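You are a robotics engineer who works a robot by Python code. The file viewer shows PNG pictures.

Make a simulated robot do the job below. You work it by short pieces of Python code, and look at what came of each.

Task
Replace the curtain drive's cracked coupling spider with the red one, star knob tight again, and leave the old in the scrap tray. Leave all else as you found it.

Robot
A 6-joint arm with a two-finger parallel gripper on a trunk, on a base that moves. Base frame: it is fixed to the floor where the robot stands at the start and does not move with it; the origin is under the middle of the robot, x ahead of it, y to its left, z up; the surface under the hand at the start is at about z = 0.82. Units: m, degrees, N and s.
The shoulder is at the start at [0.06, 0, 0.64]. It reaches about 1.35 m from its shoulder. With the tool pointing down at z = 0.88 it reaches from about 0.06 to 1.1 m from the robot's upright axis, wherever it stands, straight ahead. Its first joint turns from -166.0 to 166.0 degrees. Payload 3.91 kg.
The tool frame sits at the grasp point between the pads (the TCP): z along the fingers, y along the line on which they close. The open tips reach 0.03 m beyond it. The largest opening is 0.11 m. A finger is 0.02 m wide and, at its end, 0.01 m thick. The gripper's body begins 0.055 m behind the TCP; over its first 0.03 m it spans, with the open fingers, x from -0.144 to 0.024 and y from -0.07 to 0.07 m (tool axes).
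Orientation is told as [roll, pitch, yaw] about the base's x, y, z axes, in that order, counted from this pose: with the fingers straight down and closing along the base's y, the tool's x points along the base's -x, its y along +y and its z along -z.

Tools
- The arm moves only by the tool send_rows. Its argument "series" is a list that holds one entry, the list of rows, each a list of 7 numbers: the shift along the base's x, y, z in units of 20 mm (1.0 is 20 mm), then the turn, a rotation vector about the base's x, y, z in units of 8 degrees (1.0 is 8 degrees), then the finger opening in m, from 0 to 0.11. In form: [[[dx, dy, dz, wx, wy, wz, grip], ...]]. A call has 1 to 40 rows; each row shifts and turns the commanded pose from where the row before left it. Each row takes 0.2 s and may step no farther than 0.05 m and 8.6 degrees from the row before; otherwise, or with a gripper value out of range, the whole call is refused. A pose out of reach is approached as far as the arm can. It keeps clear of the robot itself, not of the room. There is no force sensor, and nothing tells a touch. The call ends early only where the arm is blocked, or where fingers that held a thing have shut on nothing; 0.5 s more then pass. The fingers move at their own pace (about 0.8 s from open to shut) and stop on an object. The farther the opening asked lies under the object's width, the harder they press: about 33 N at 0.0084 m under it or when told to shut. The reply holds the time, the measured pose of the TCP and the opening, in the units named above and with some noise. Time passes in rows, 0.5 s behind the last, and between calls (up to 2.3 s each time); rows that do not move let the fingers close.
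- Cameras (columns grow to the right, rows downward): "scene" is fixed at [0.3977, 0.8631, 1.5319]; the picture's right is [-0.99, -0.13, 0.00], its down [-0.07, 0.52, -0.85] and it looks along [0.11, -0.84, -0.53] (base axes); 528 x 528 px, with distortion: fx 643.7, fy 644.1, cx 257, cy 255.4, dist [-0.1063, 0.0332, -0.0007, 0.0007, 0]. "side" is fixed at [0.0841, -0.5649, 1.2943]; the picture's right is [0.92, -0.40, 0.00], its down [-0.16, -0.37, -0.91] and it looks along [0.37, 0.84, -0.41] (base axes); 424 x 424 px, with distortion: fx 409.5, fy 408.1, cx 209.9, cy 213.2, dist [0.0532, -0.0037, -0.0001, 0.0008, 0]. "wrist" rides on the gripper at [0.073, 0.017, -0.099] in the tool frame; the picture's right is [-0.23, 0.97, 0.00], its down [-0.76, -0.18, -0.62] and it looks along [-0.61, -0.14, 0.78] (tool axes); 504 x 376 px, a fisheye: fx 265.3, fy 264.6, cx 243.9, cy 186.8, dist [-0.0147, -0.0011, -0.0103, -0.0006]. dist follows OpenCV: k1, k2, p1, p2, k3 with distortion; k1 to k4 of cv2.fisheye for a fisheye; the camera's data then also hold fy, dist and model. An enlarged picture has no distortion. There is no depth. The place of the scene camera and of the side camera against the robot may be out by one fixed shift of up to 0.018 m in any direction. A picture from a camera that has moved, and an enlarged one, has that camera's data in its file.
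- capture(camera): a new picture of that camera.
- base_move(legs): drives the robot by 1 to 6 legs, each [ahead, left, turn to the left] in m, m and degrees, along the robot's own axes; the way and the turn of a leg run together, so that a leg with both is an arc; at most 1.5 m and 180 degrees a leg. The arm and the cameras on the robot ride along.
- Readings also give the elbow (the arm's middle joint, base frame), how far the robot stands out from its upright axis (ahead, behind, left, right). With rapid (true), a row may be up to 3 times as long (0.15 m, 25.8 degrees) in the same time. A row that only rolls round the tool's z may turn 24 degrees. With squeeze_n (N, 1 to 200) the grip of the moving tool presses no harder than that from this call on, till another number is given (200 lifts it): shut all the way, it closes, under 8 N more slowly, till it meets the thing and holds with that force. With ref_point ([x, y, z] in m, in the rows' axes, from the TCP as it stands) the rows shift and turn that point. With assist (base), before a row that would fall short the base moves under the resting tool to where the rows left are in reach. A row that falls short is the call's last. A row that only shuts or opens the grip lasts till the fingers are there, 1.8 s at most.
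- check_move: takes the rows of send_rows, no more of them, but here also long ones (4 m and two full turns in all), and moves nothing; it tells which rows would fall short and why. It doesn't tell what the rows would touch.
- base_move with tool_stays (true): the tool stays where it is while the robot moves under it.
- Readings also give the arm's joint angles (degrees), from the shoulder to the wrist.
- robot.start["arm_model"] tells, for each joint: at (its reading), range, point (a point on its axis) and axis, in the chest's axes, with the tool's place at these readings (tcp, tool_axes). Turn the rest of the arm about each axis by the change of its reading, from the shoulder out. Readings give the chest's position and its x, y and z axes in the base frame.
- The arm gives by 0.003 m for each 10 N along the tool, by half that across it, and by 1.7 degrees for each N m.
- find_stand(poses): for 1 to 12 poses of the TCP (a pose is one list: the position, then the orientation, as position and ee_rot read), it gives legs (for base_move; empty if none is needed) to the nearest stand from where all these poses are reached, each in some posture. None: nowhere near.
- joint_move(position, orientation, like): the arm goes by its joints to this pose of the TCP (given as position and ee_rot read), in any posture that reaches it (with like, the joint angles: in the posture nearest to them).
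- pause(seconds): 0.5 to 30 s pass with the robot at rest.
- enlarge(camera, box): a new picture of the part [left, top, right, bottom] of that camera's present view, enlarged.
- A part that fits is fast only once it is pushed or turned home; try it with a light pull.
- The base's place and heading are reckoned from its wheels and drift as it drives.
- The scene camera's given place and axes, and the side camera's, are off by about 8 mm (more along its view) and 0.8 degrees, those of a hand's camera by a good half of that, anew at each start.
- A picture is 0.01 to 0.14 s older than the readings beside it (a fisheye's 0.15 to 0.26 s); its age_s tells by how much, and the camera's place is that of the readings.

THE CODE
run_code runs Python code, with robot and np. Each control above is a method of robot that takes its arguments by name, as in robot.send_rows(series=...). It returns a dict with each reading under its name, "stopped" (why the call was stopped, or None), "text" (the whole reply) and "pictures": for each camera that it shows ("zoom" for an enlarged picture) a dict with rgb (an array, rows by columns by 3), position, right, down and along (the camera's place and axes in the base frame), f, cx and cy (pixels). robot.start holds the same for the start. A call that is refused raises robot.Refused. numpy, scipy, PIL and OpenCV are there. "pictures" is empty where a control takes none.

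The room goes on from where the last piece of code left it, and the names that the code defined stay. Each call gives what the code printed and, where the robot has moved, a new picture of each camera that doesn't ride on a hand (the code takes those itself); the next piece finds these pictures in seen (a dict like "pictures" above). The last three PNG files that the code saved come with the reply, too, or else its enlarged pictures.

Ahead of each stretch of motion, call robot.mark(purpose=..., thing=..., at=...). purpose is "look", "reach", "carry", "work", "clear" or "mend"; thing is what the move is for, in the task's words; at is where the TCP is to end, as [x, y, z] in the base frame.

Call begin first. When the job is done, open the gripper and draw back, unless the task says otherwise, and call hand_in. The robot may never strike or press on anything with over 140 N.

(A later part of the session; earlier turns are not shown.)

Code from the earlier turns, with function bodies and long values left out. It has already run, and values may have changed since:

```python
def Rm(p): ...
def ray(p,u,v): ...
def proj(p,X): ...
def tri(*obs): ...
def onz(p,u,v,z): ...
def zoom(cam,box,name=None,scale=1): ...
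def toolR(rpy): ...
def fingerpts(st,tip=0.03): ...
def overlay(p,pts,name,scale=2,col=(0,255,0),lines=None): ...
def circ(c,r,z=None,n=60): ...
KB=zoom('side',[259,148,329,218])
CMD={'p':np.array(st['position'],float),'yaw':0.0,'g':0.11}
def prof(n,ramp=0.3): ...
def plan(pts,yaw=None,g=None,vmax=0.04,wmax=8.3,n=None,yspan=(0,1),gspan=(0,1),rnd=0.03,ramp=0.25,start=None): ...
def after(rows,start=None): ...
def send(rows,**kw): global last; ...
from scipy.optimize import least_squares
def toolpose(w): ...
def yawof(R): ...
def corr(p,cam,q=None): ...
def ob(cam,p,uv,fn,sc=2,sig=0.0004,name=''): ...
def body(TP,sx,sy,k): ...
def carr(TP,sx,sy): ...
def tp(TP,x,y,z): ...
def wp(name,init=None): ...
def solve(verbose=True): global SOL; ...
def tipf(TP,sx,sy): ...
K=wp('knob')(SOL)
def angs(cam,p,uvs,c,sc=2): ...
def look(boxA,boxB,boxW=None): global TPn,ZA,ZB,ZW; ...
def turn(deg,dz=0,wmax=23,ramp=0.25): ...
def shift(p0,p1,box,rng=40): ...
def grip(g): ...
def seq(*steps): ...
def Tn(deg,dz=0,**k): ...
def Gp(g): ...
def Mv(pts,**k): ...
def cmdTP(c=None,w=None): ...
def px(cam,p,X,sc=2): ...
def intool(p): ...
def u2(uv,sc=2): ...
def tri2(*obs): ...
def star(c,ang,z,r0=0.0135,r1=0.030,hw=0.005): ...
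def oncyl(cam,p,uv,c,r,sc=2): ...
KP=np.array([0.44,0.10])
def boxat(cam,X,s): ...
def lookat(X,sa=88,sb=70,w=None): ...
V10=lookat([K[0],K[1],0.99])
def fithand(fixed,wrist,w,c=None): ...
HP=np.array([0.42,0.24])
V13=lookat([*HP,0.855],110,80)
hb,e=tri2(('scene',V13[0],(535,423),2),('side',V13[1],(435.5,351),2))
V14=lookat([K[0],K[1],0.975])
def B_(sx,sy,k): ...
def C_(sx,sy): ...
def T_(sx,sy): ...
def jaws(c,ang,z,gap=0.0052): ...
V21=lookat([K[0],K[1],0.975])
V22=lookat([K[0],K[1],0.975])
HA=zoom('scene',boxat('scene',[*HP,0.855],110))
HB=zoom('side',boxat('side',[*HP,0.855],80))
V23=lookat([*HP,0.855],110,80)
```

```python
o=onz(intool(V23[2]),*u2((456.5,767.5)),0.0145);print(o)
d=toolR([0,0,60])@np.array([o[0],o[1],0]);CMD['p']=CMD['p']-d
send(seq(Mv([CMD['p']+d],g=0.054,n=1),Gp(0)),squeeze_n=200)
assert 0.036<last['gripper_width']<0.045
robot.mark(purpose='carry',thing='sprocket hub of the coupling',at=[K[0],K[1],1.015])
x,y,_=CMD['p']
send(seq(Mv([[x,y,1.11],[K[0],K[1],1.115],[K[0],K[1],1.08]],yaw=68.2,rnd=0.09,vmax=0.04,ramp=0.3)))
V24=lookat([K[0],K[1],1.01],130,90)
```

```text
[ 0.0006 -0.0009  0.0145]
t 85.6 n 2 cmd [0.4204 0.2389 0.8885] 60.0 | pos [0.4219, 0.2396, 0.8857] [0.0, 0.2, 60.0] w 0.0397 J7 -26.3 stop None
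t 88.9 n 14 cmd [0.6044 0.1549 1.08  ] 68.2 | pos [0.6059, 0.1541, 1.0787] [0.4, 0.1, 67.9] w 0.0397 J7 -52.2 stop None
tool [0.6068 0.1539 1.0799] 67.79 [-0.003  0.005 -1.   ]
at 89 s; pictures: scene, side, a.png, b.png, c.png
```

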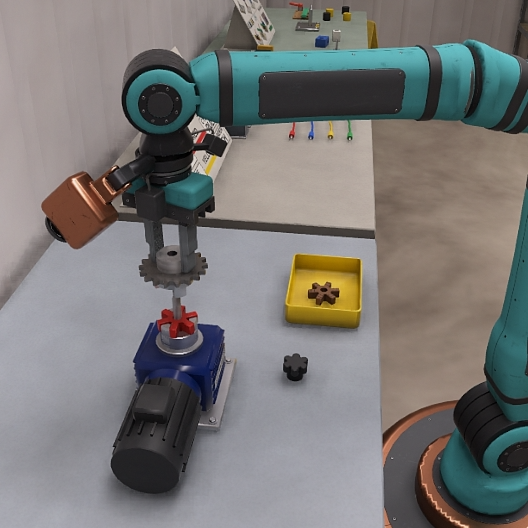

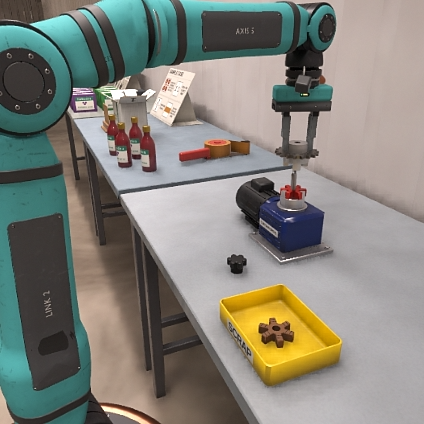

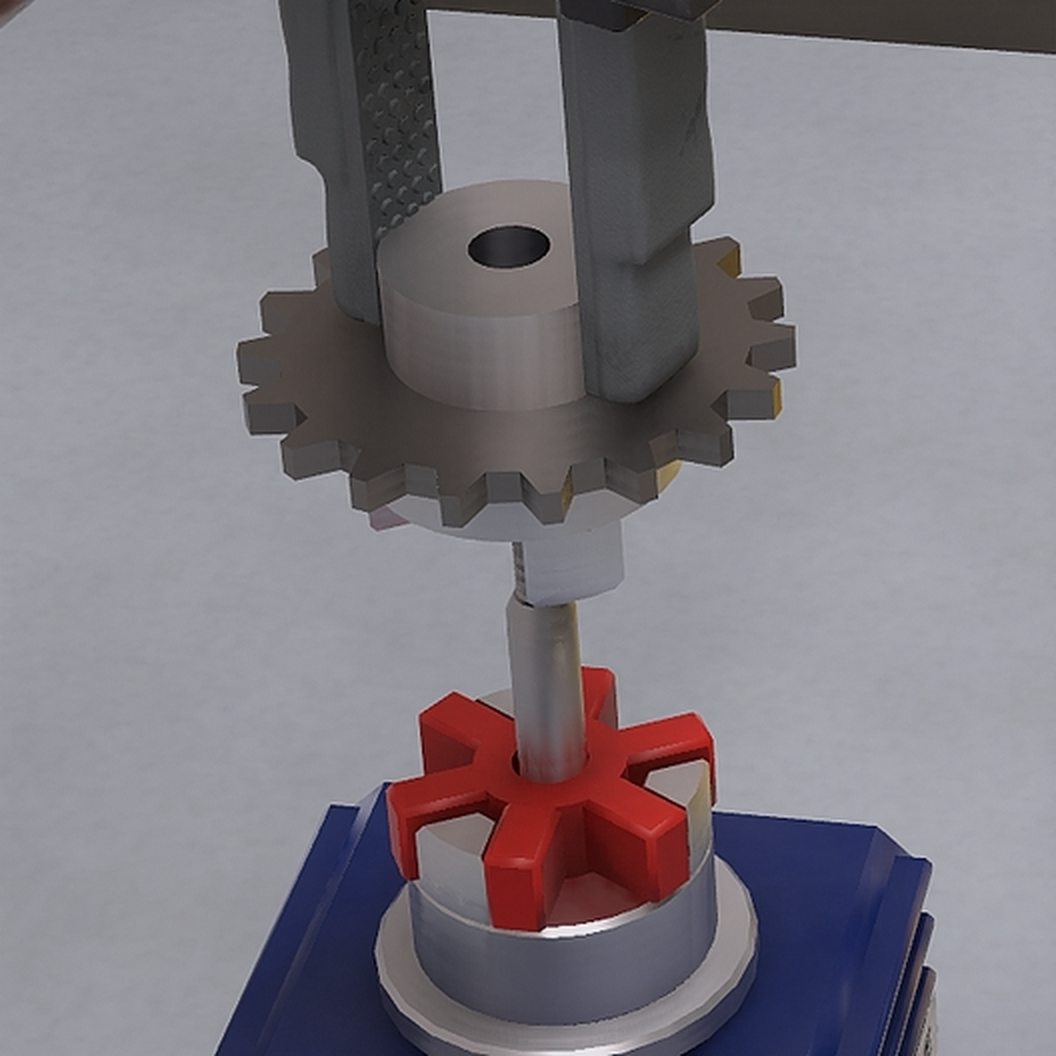

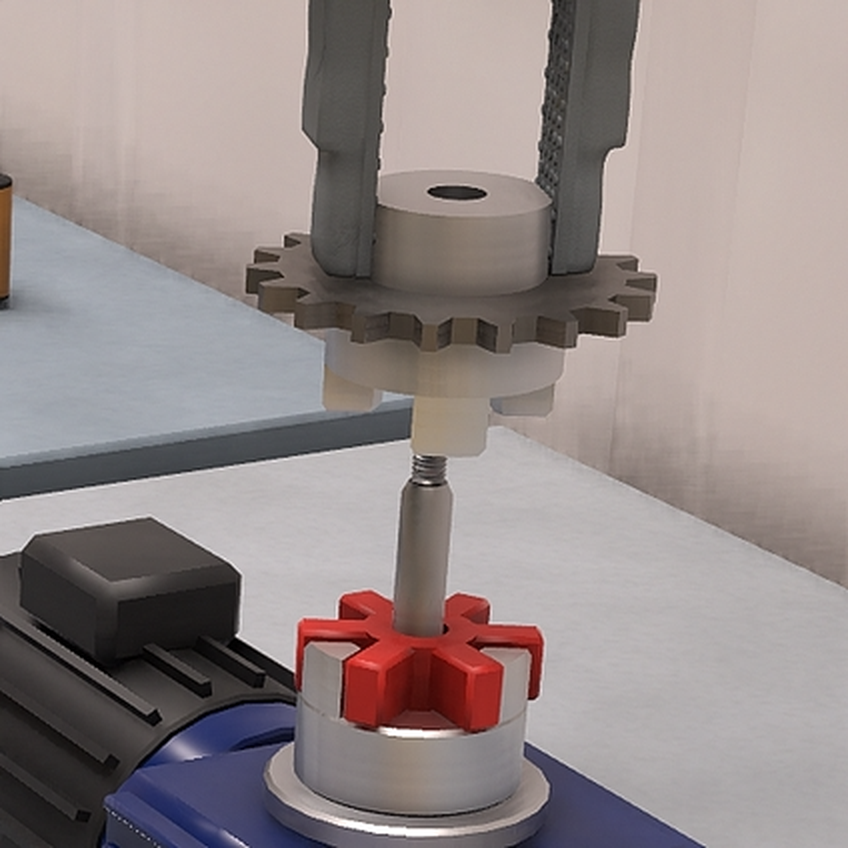

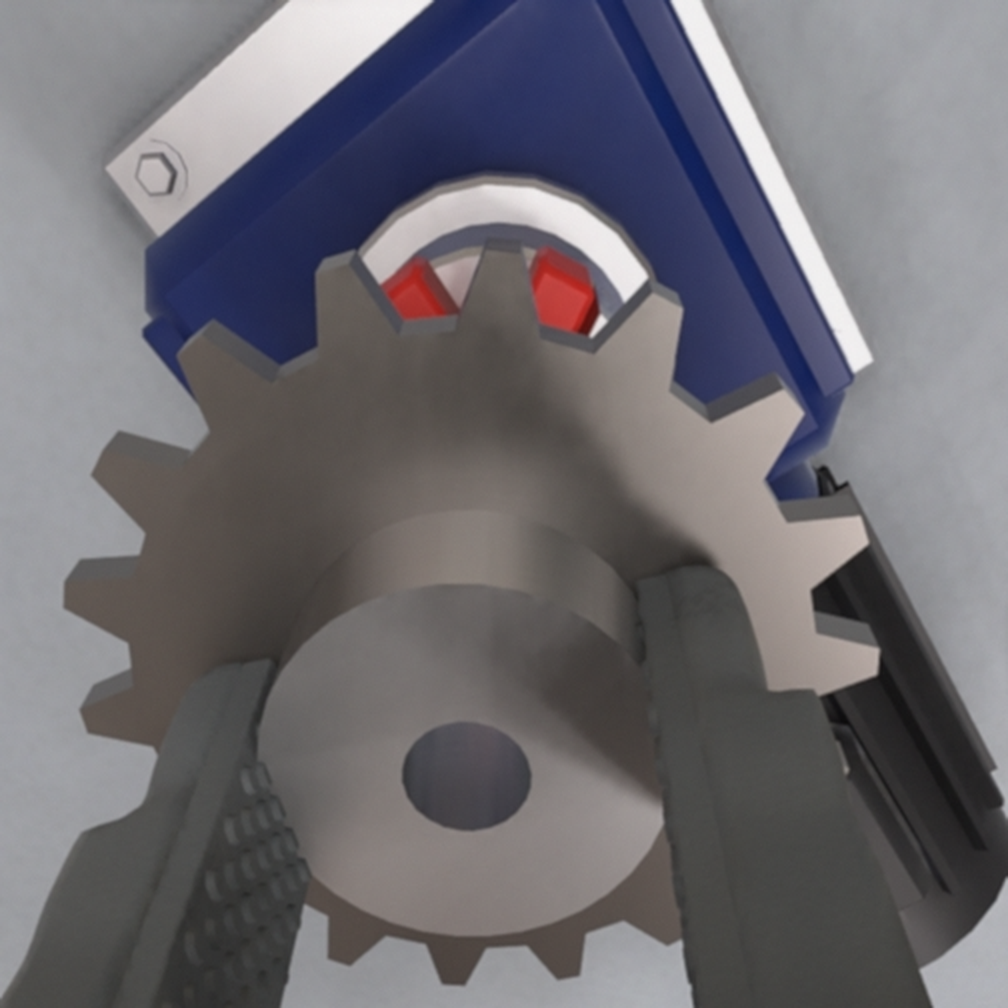

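```python
h2,e=tri2(('scene',V24[0],(509,247),2),('side',V24[1],(457,192),2));print('bore',h2,e,h2[:2]-K[:2])
print([oncyl('scene',V24[0],uv,h2,0.027) for uv in [(523,542),(622,520)]],[oncyl('side',V24[1],uv,h2,0.027) for uv in [(413,398),(490,398)]])
def teeth(c,ang,z):
    P=[]
    for k in range(18):
        for r,da in((0.0385,-5.6),(0.046,-2.2),(0.046,2.2),(0.0385,5.6)):
            a=np.radians(ang+20*k+da);P.append([c[0]+r*np.cos(a),c[1]+r*np.sin(a),z])
    return np.array(P+P[:1])
L=[teeth(h2,9.3,h2[2]-0.018),circ(h2,0.027,h2[2]-0.040)]+jaws(h2,119.3,h2[2]-0.054,0.0068)
overlay(corr(V24[0],'scene'),None,'a.png',lines=L);overlay(corr(V24[1],'side'),None,'b.png',lines=L)
overlay(corr(V10[0],'scene'),None,'c.png',lines=[teeth(K,9.3,1.0009-0.018)])
```

```text
bore [0.6053 0.1534 1.0661] [1.7279707539098475e-05, 1.7279707538902706e-05] [ 0.0009 -0.0015]
[(np.float64(102.4), np.float64(1.026)), (np.float64(139.0), np.float64(1.0256))] [(np.float64(-139.2), np.float64(1.0253)), (np.float64(-102.6), np.float64(1.0257))]
at 89 s; pictures: a.png, b.png, c.png
```

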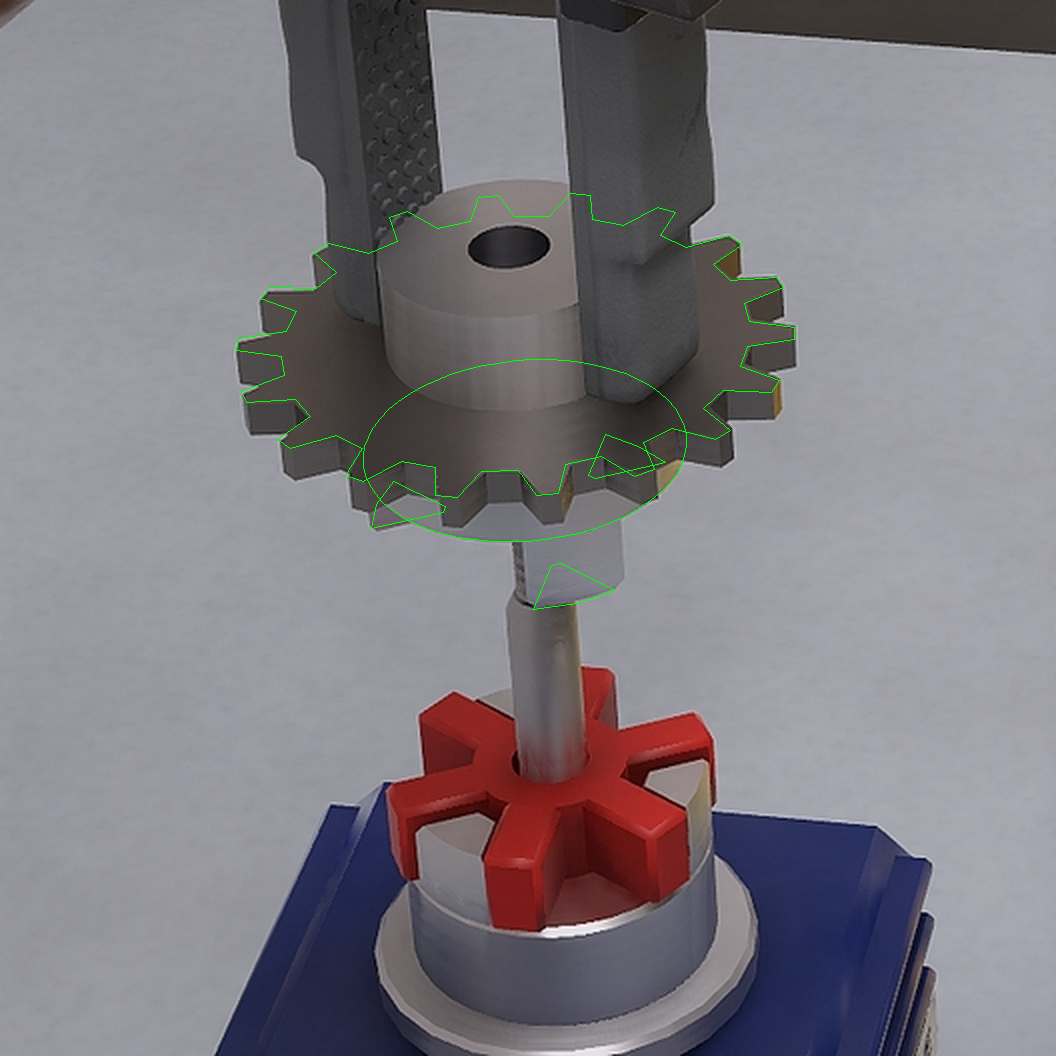

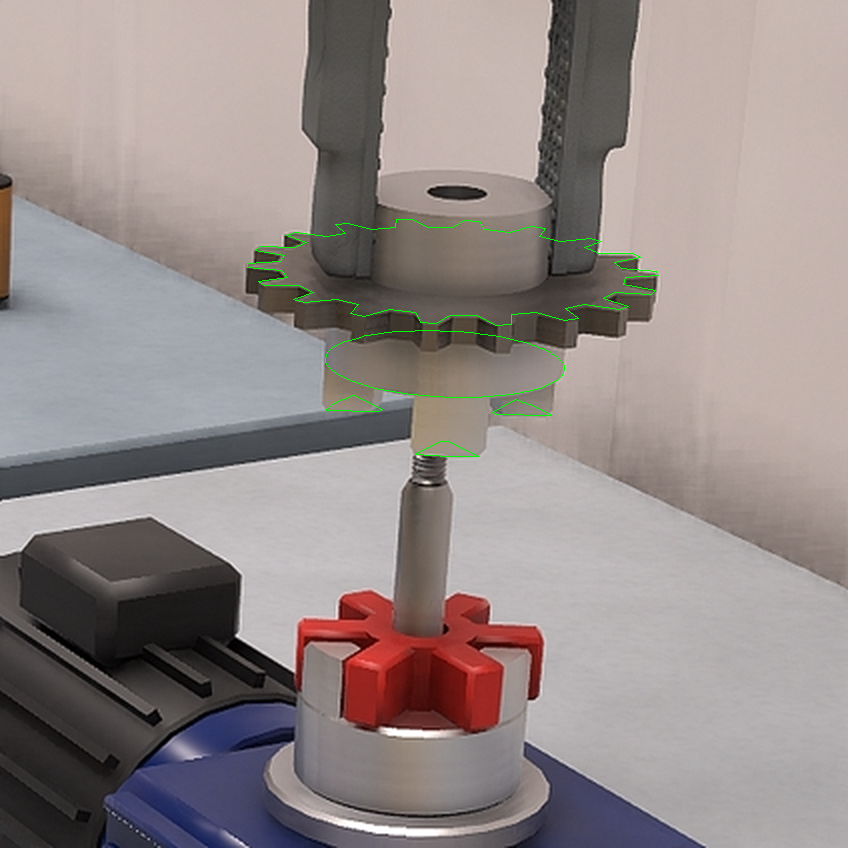

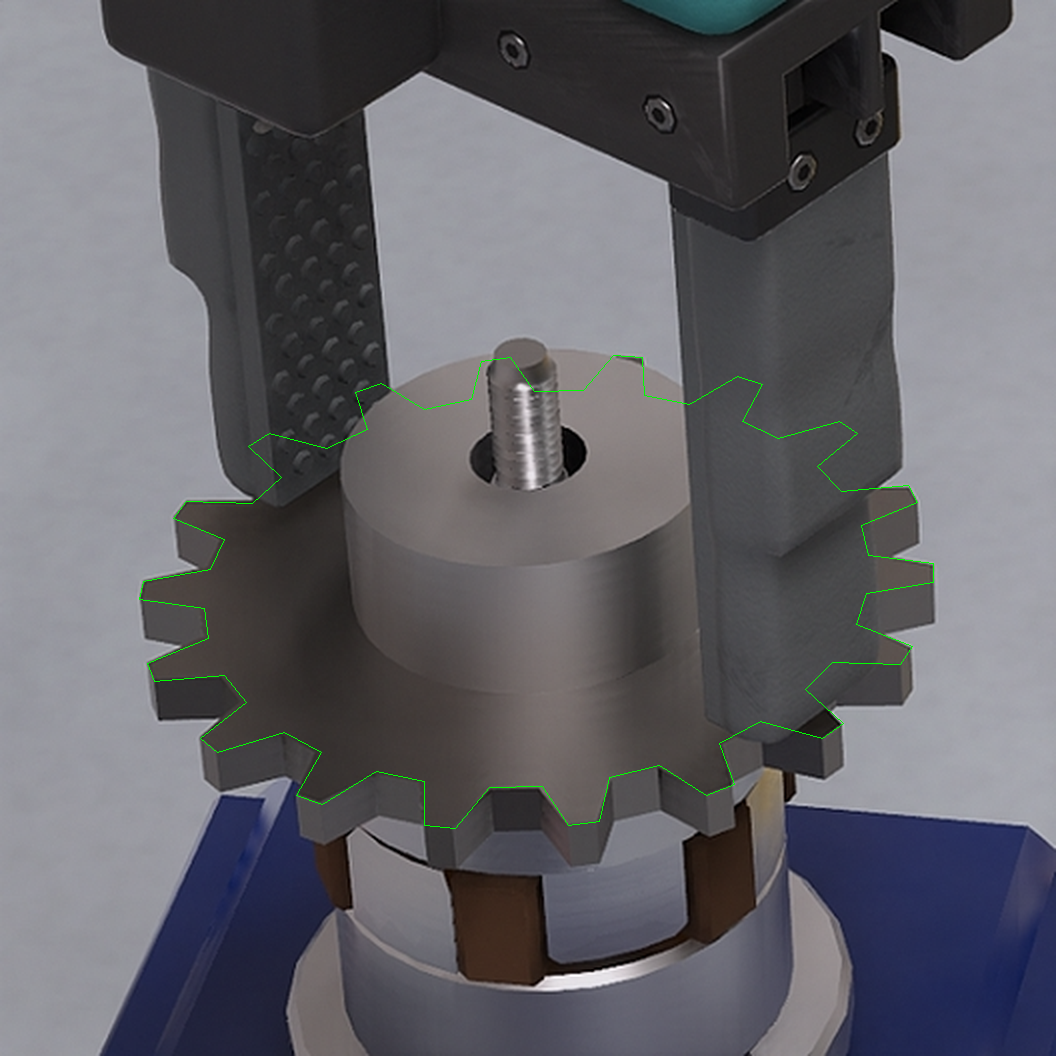

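```python
CMD['p']=np.array([K[0]+0.0007,K[1]-0.0012,1.080])
robot.mark(purpose='carry',thing='sprocket hub of the coupling',at=[K[0],K[1],1.015])
send(seq(Mv([[K[0],K[1],1.076]],n=2),Mv([[K[0],K[1],1.012]],vmax=0.009,ramp=0.3)))
V25=lookat([K[0],K[1],0.99])
print(shift(V10[0],V25[0],(130,570,330,800),15),shift(V10[1],V25[1],(280,515,600,590),15))
```

```text
t 91.4 n 12 cmd [0.6044 0.1549 1.012 ] 68.2 | pos [0.6032, 0.1557, 1.0137] [0.1, -0.1, 67.9] w 0.0397 J7 -52.1 stop None
tool [0.6038 0.1541 1.0131] 67.89 [-0.0017  0.0041 -1.    ]
(2.5, 3.5, 0.961) (1.5, 0.0, 0.964)
at 91 s; pictures: scene, side, a.png, b.png, c.png
```

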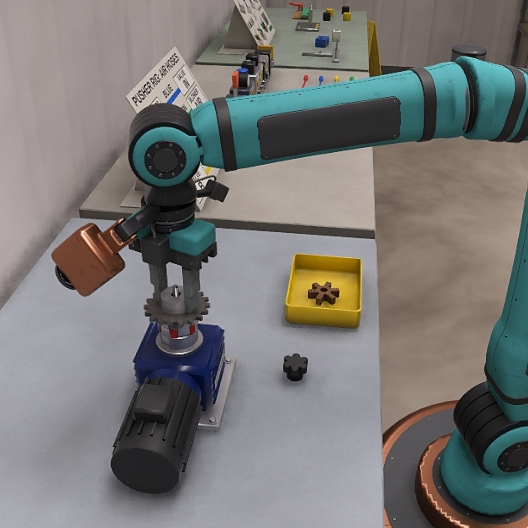

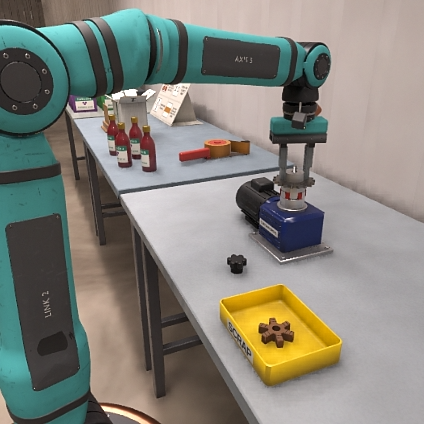

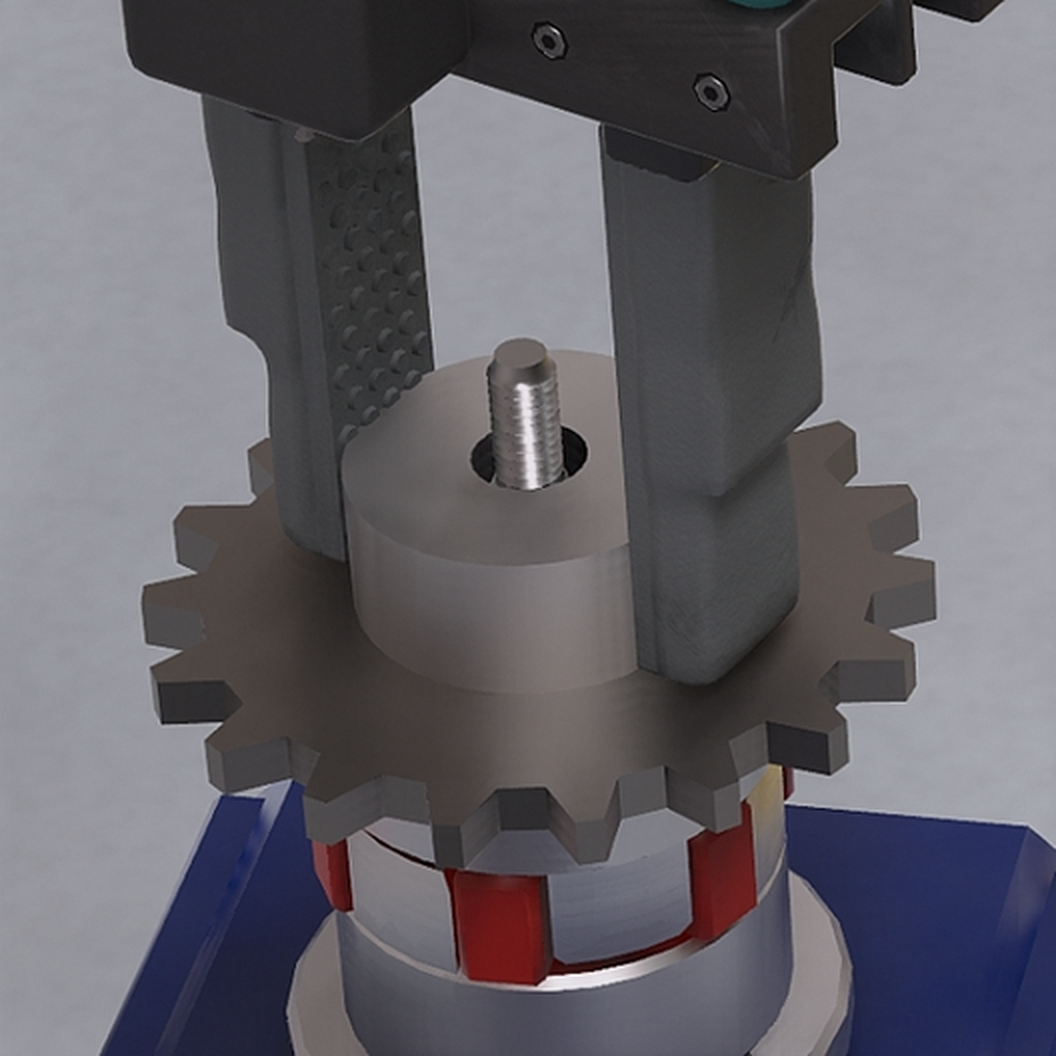

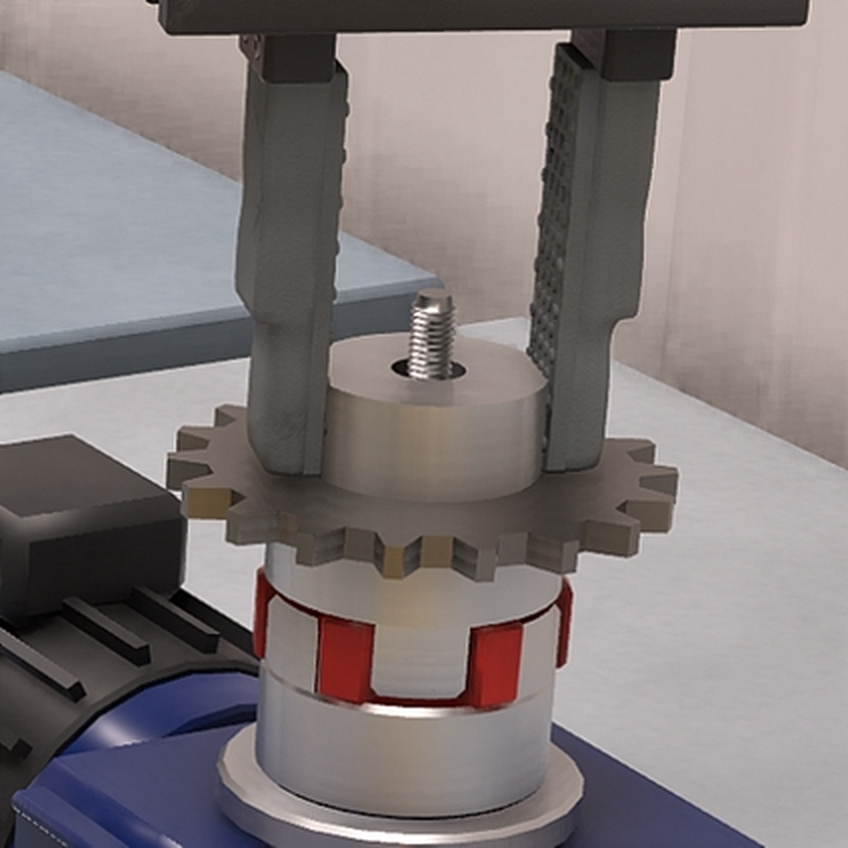

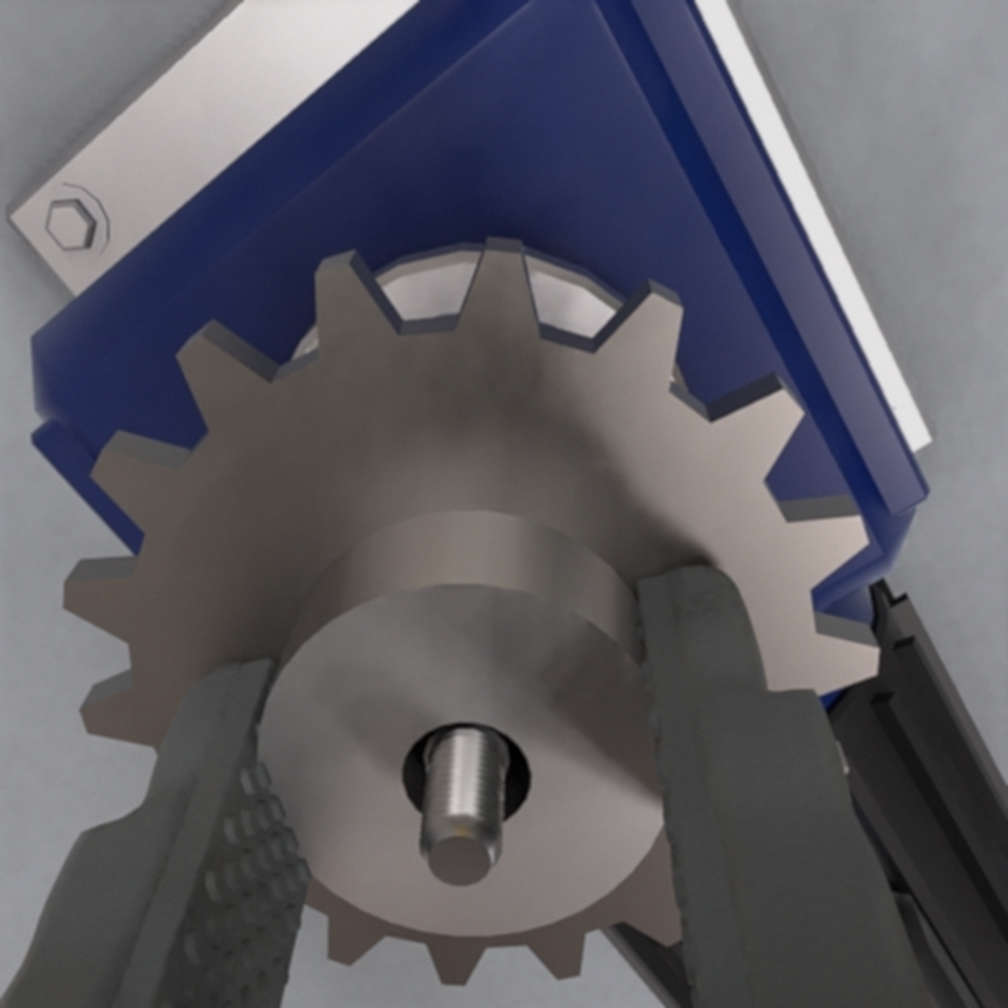

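```python
NA=zoom('scene',boxat('scene',[*KP,0.84],88));NB=zoom('side',boxat('side',[*KP,0.84],70))
def knobl(c,ang=30):
    out=[circ(c,0.013,c[2]-0.0295)]
    for k in range(6):
        a=np.radians(ang+60*k);out.append(circ([c[0]+0.015*np.cos(a),c[1]+0.015*np.sin(a),c[2]],0.0052,n=20))
    return out
kp=np.array([0.4386,0.1008,0.8495])
overlay(corr(NA,'scene'),None,'a.png',lines=knobl(kp));overlay(corr(NB,'side'),None,'b.png',lines=knobl(kp))
```

```text
at 91 s; pictures: a.png, b.png
```

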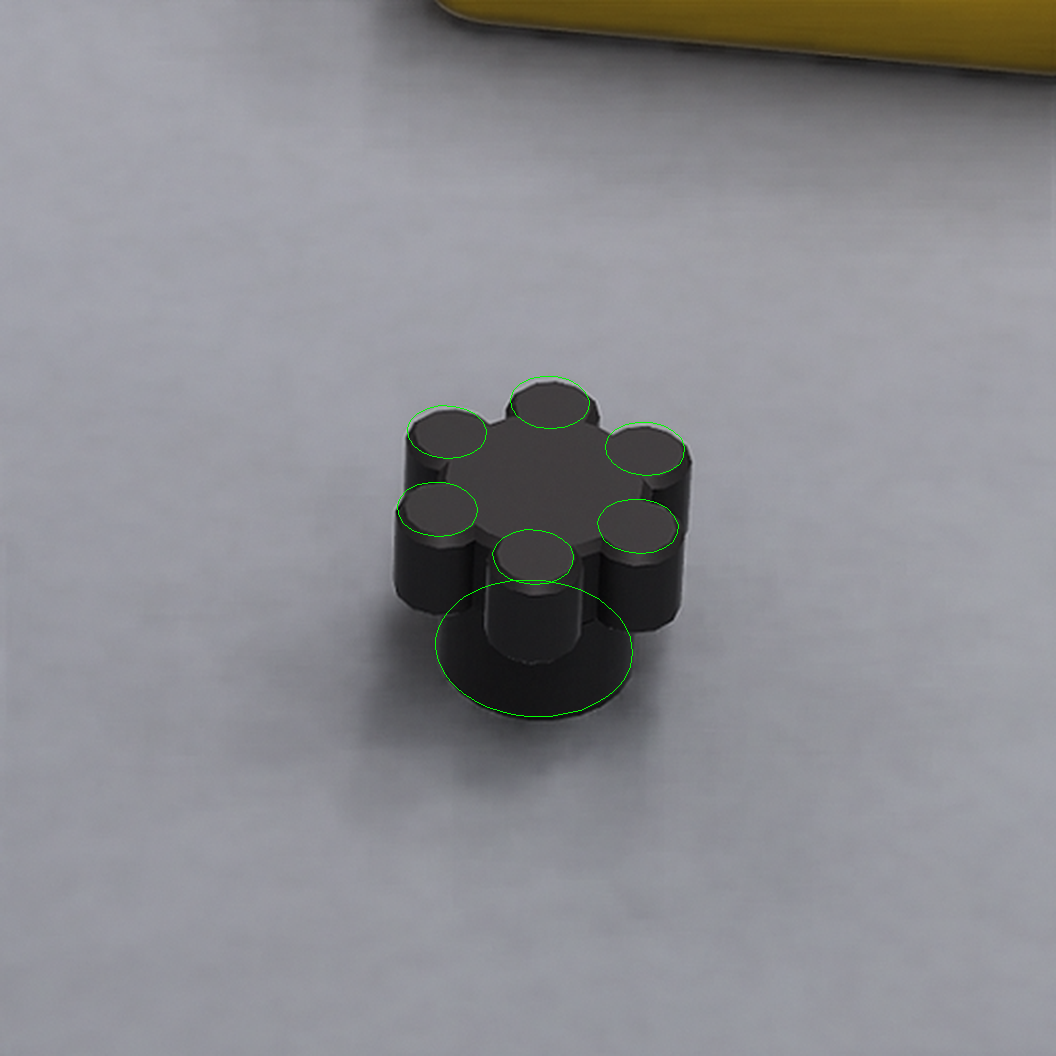

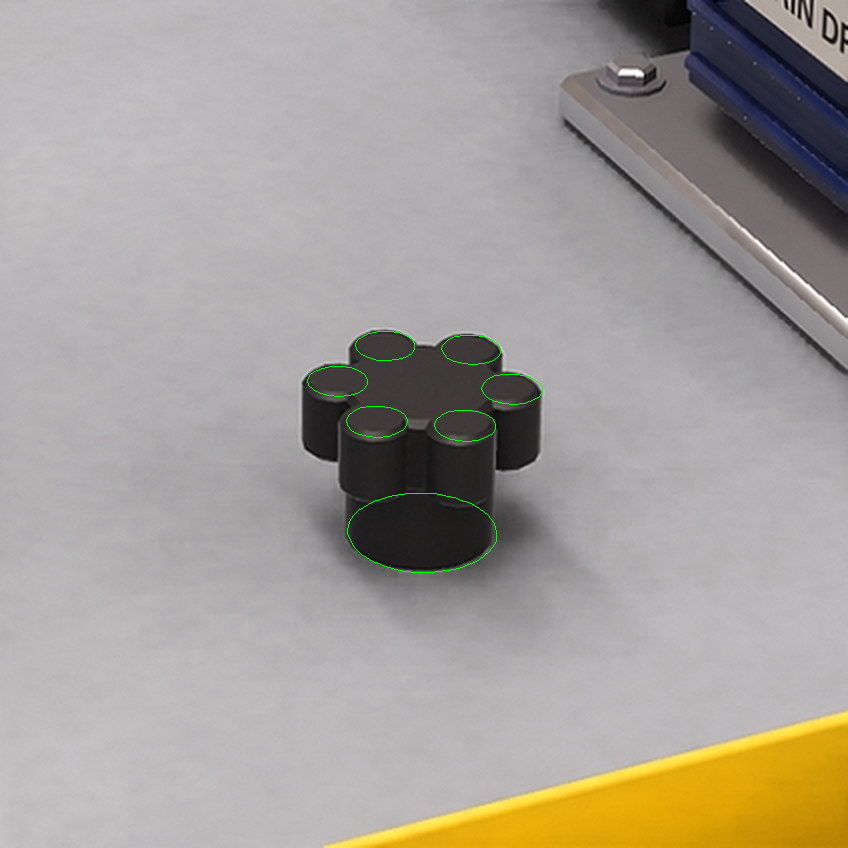

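```python
kp=np.array([0.4385,0.1012,0.8495])
robot.mark(purpose='clear',thing='sprocket hub of the coupling',at=[K[0],K[1],1.015])
send(plan([CMD['p']+[0,0,0.002]],g=0.066,n=1)+grip(0.066))
robot.mark(purpose='reach',thing='star knob',at=[kp[0],kp[1],0.8578])
send(seq(Mv([[K[0],K[1],1.088],[0.52,0.127,1.088],[kp[0],kp[1],1.0],[kp[0],kp[1],0.8578]],yaw=150,g=0.058,yspan=(0.06,0.9),gspan=(0.4,0.8),rnd=0.06,vmax=0.045,ramp=0.25)))
V26=lookat([*KP,0.84])
SA=zoom('scene',boxat('scene',[K[0],K[1],0.99],88),'a.png',2)
```

```text
t 92.0 n 2 cmd [0.6044 0.1549 1.014 ] 68.2 | pos [0.6044, 0.154, 1.0132] [0.2, 0.1, 68.4] w 0.0656 J7 -52.6 stop None
t 95.4 n 15 cmd [0.4385 0.1012 0.8578] 150.0 | pos [0.4389, 0.1018, 0.8559] [0.1, 0.1, 150.0] w 0.0598 J7 -135.0 stop None
tool [0.4385 0.1003 0.8566] 149.87 [-0.0034  0.0002 -1.    ]
at 95 s; pictures: scene, side, b.png, c.png, a.png
```

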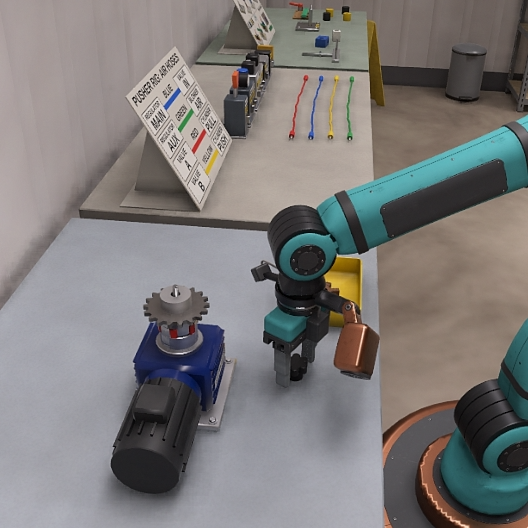

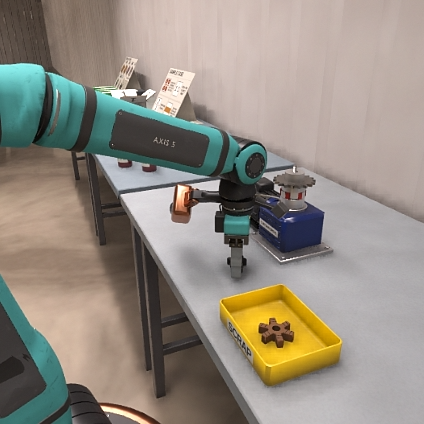

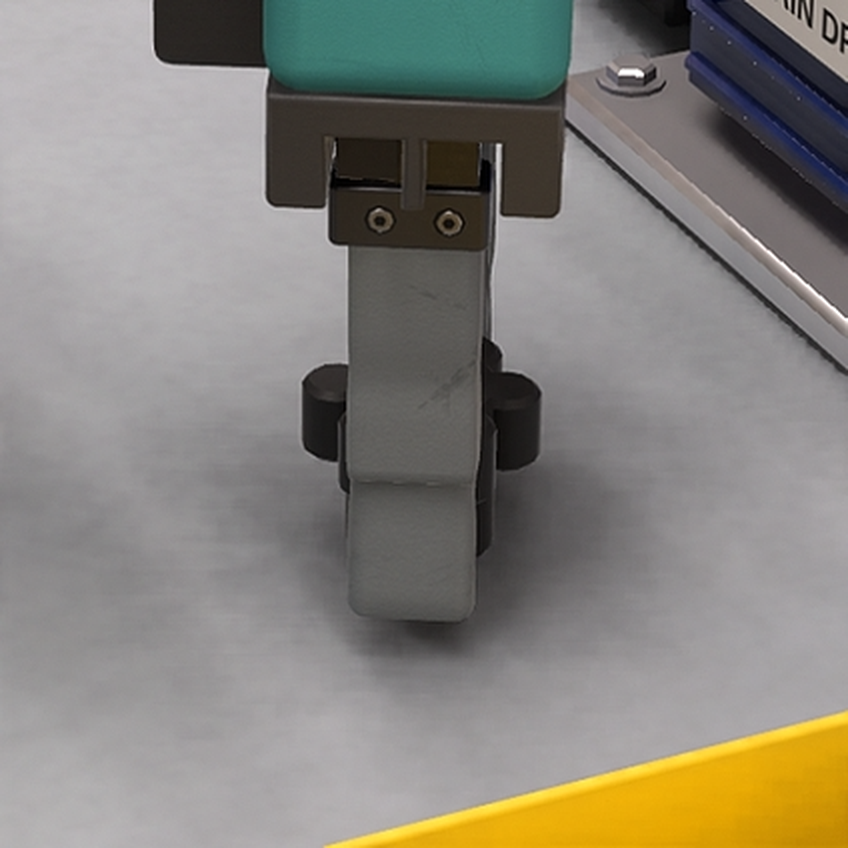

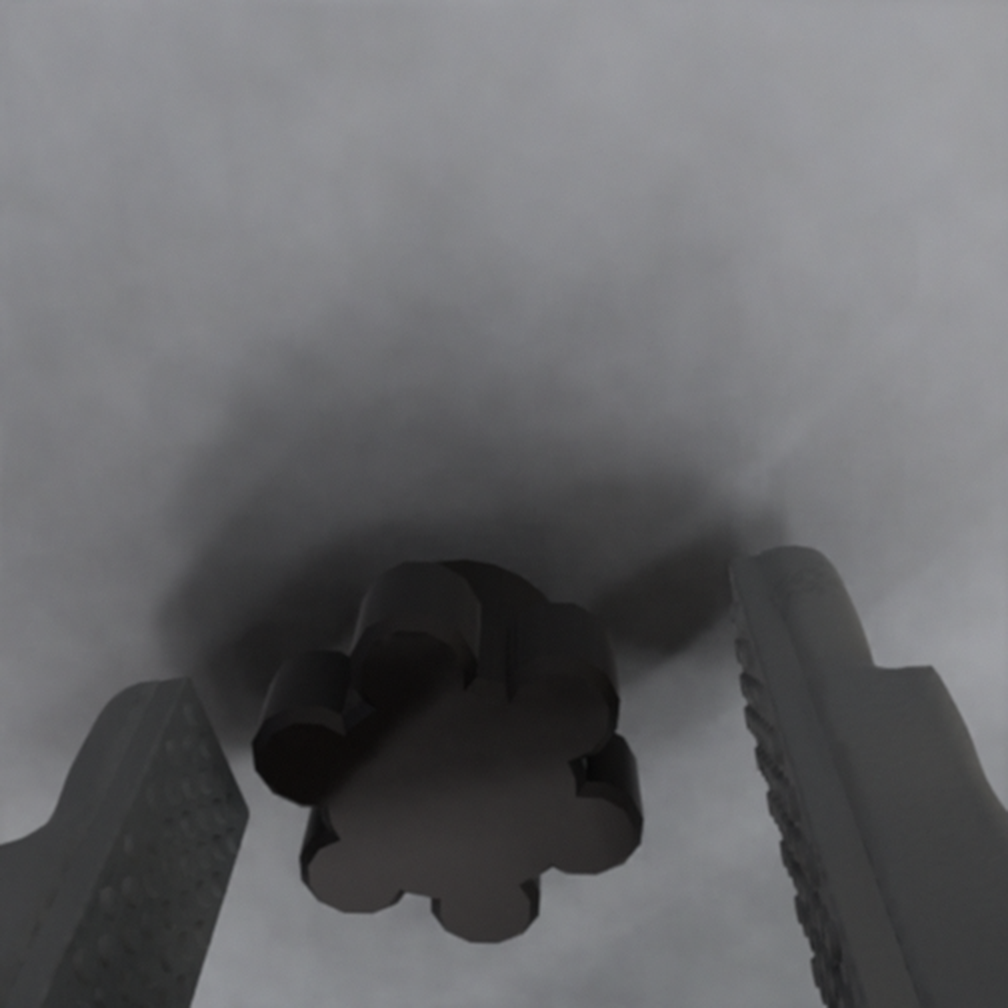

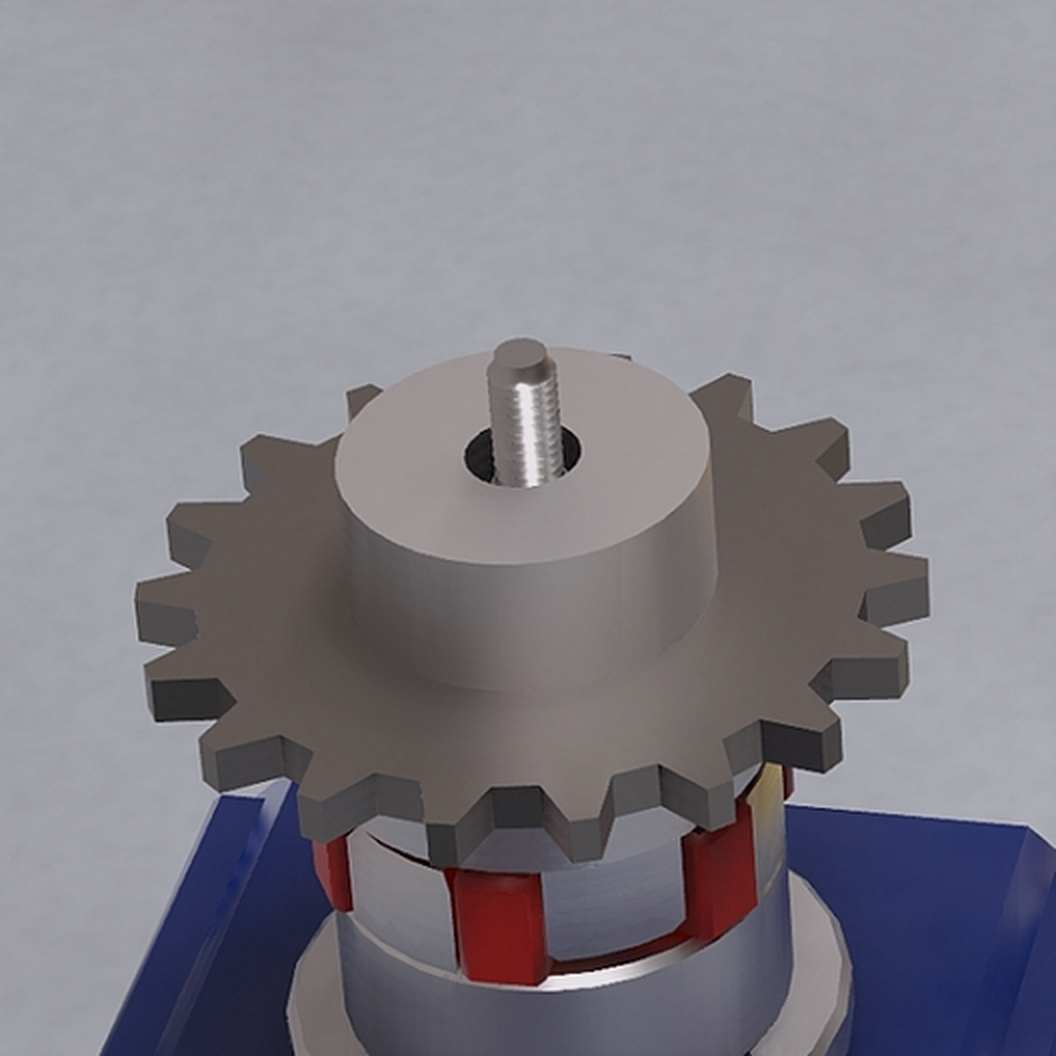

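```python
V=V26
pts=np.array([onz(intool(V[2]),*u2(uv),0.0075) for uv in [(484,911),(354,876),(589,834),(304,757)]]);a=np.radians([180,-120,120,-60])
o=(pts[:,:2]-0.0148*np.c_[np.cos(a),np.sin(a)]);print(o);o=o.mean(0)
d=toolR([0,0,150])@np.array([o[0],o[1],0]);print(d);CMD['p']=CMD['p']-d-[0,0,0.0007]
send(seq(Mv([[kp[0],kp[1],0.8578]],g=0.05,n=2),Gp(0)))
V27=lookat([*KP,0.84])
assert 0.034<last['gripper_width']<0.039
robot.mark(purpose='carry',thing='star knob',at=[K[0],K[1],1.043])
send(seq(Mv([[kp[0],kp[1],1.08],[K[0],K[1],1.085],[K[0],K[1],1.061]],yaw=180,yspan=(0.3,0.95),rnd=0.09,vmax=0.042,ramp=0.3)))
V28=look([132,232,220,320],[259,128,329,198],[150,30,330,210])
```

```text
[[ 0.0015 -0.0012]
 [ 0.0017 -0.0005]
 [ 0.0016 -0.0012]
 [ 0.0019 -0.0007]]
[ 0.0019 -0.0001  0.    ]
t 96.5 n 3 cmd [0.4385 0.1012 0.8578] 150.0 | pos [0.4407, 0.1002, 0.8574] [0.3, -0.2, 150.0] w 0.0363 J7 -135.1 stop None
tool [0.4405 0.1009 0.8574] 150.04 [-0.0071 -0.0018 -1.    ]
t 99.5 n 13 cmd [0.6044 0.1549 1.061 ] 180.0 | pos [0.6049, 0.1554, 1.0605] [0.1, 0.0, -179.9] w 0.0363 J7 -164.3 stop None
tool [0.606  0.1553 1.0607] -179.82 [-0.0027 -0.0008 -1.    ]
at 100 s; pictures: scene, side, a.png, b.png, c.png
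```

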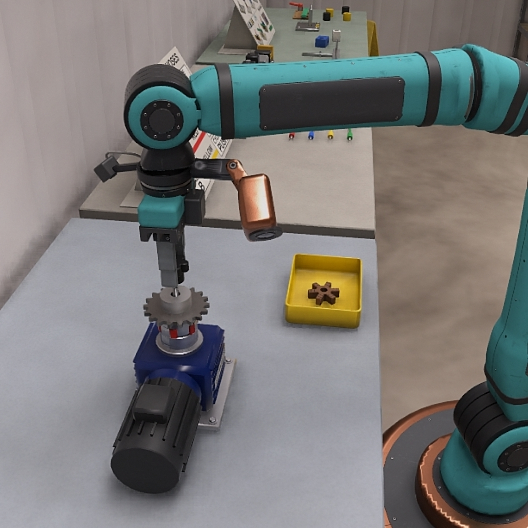

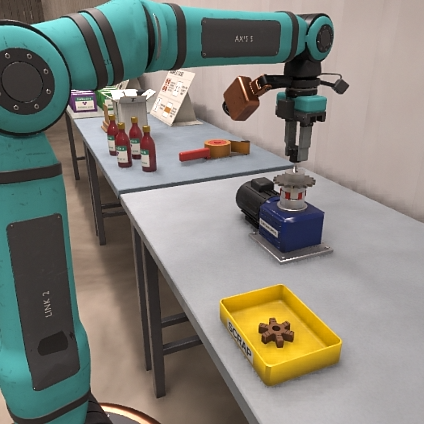

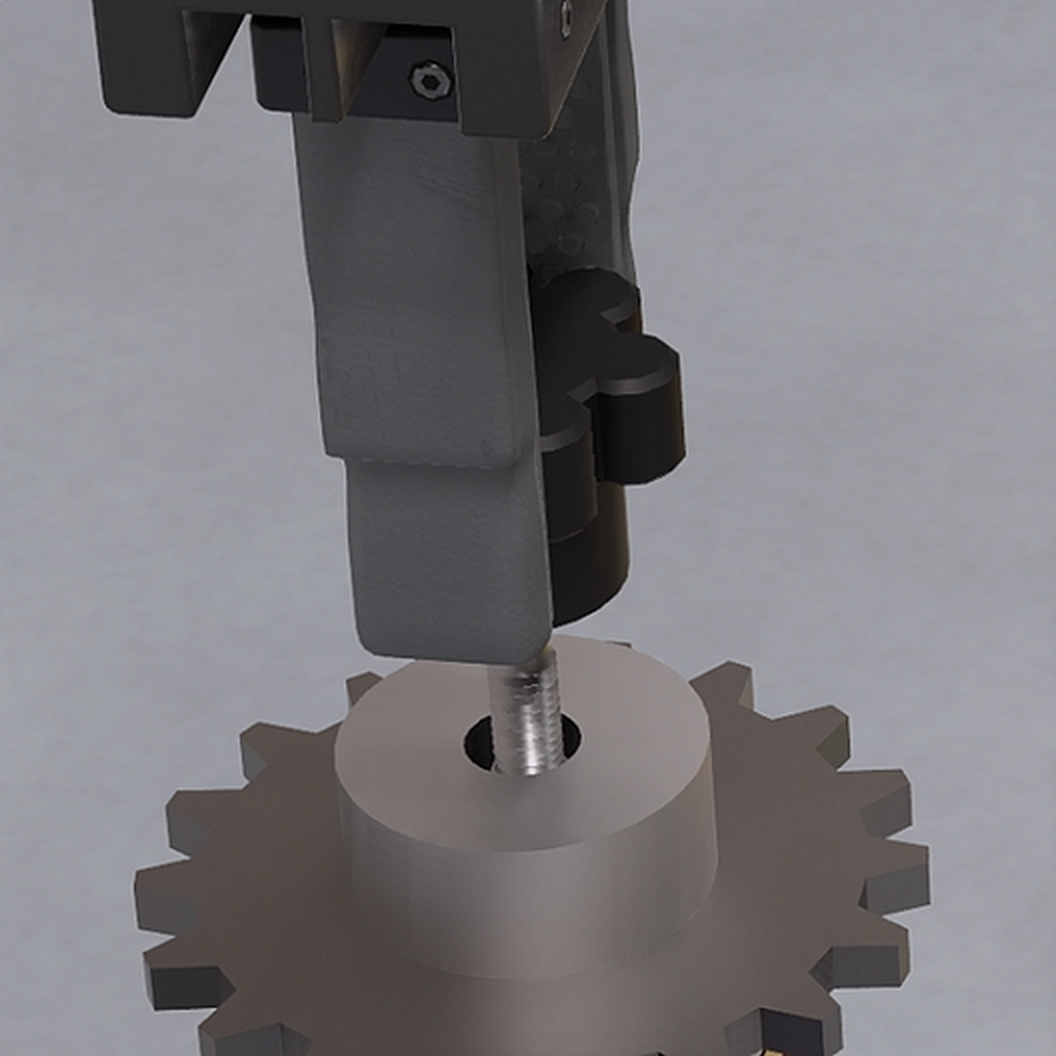

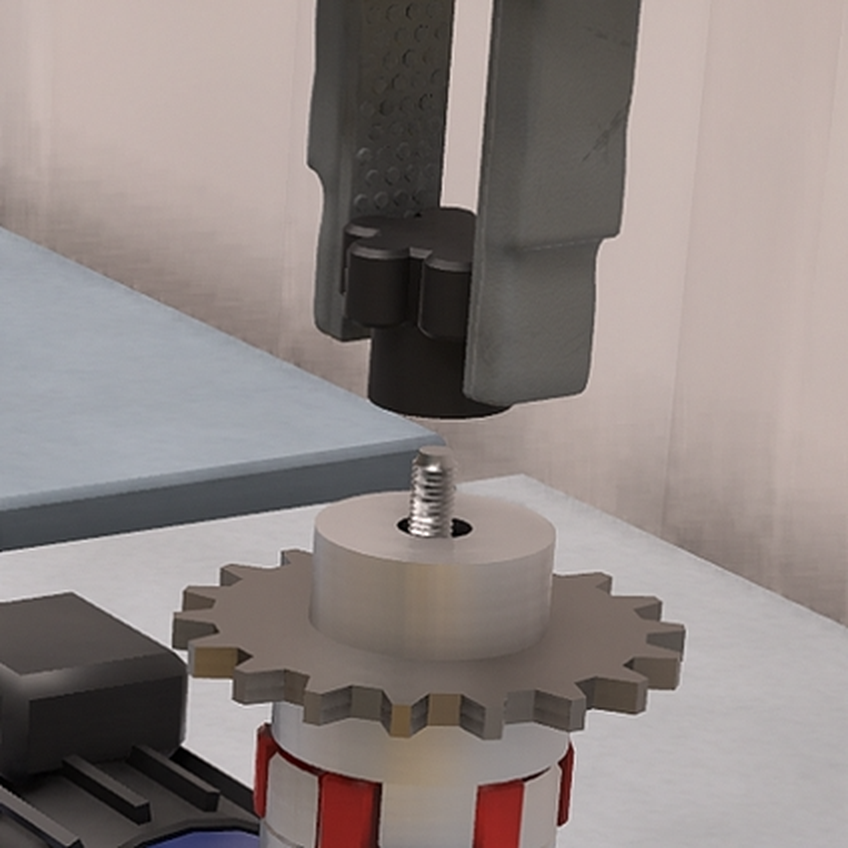

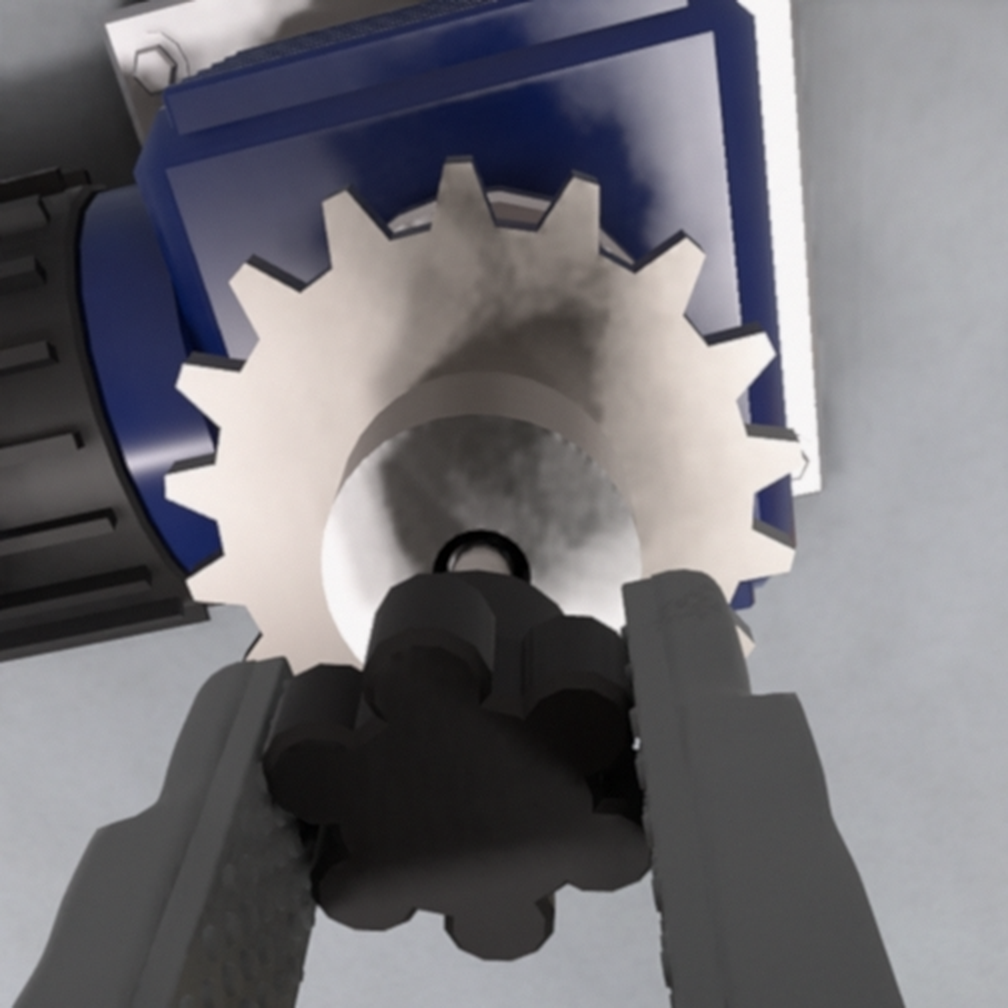

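```python
def fitcirc(obs,c0,r):
    def res(x):
        c=c0+x*1e-3;return [ (np.hypot(*(onz(corr(p,cam),*u2(uv),c[2])-c)[:2])-r)*1e3 for cam,p,uvs in obs for uv in uvs]
    s=least_squares(res,np.zeros(3));return c0+s.x*1e-3,s.fun.round(2)
cb,rs=fitcirc([('scene',V28[0],[(556,626),(590,614),(612,597),(627,575),(629,560)]),('side',V28[1],[(368,400),(390,412),(420,417),(450,419),(480,417),(505,411)])],np.array([K[0],K[1],1.023]),0.0128);print(cb,cb[:2]-K[:2],rs)
L=knobl(np.array([K[0],K[1],cb[2]+0.0295]),0)
overlay(corr(V28[0],'scene'),None,'a.png',lines=L);overlay(corr(V28[1],'side'),None,'b.png',lines=L)
overlay(corr(KB,'side'),None,'c.png',lines=knobl(K,29.3))
```

```text
[0.6042 0.1545 1.0251] [-0.0002 -0.0004] [-0.17  0.04 -0.14 -0.1  -0.08  0.2   0.37 -0.13 -0.05 -0.12  0.1 ]
at 100 s; pictures: a.png, b.png, c.png
```

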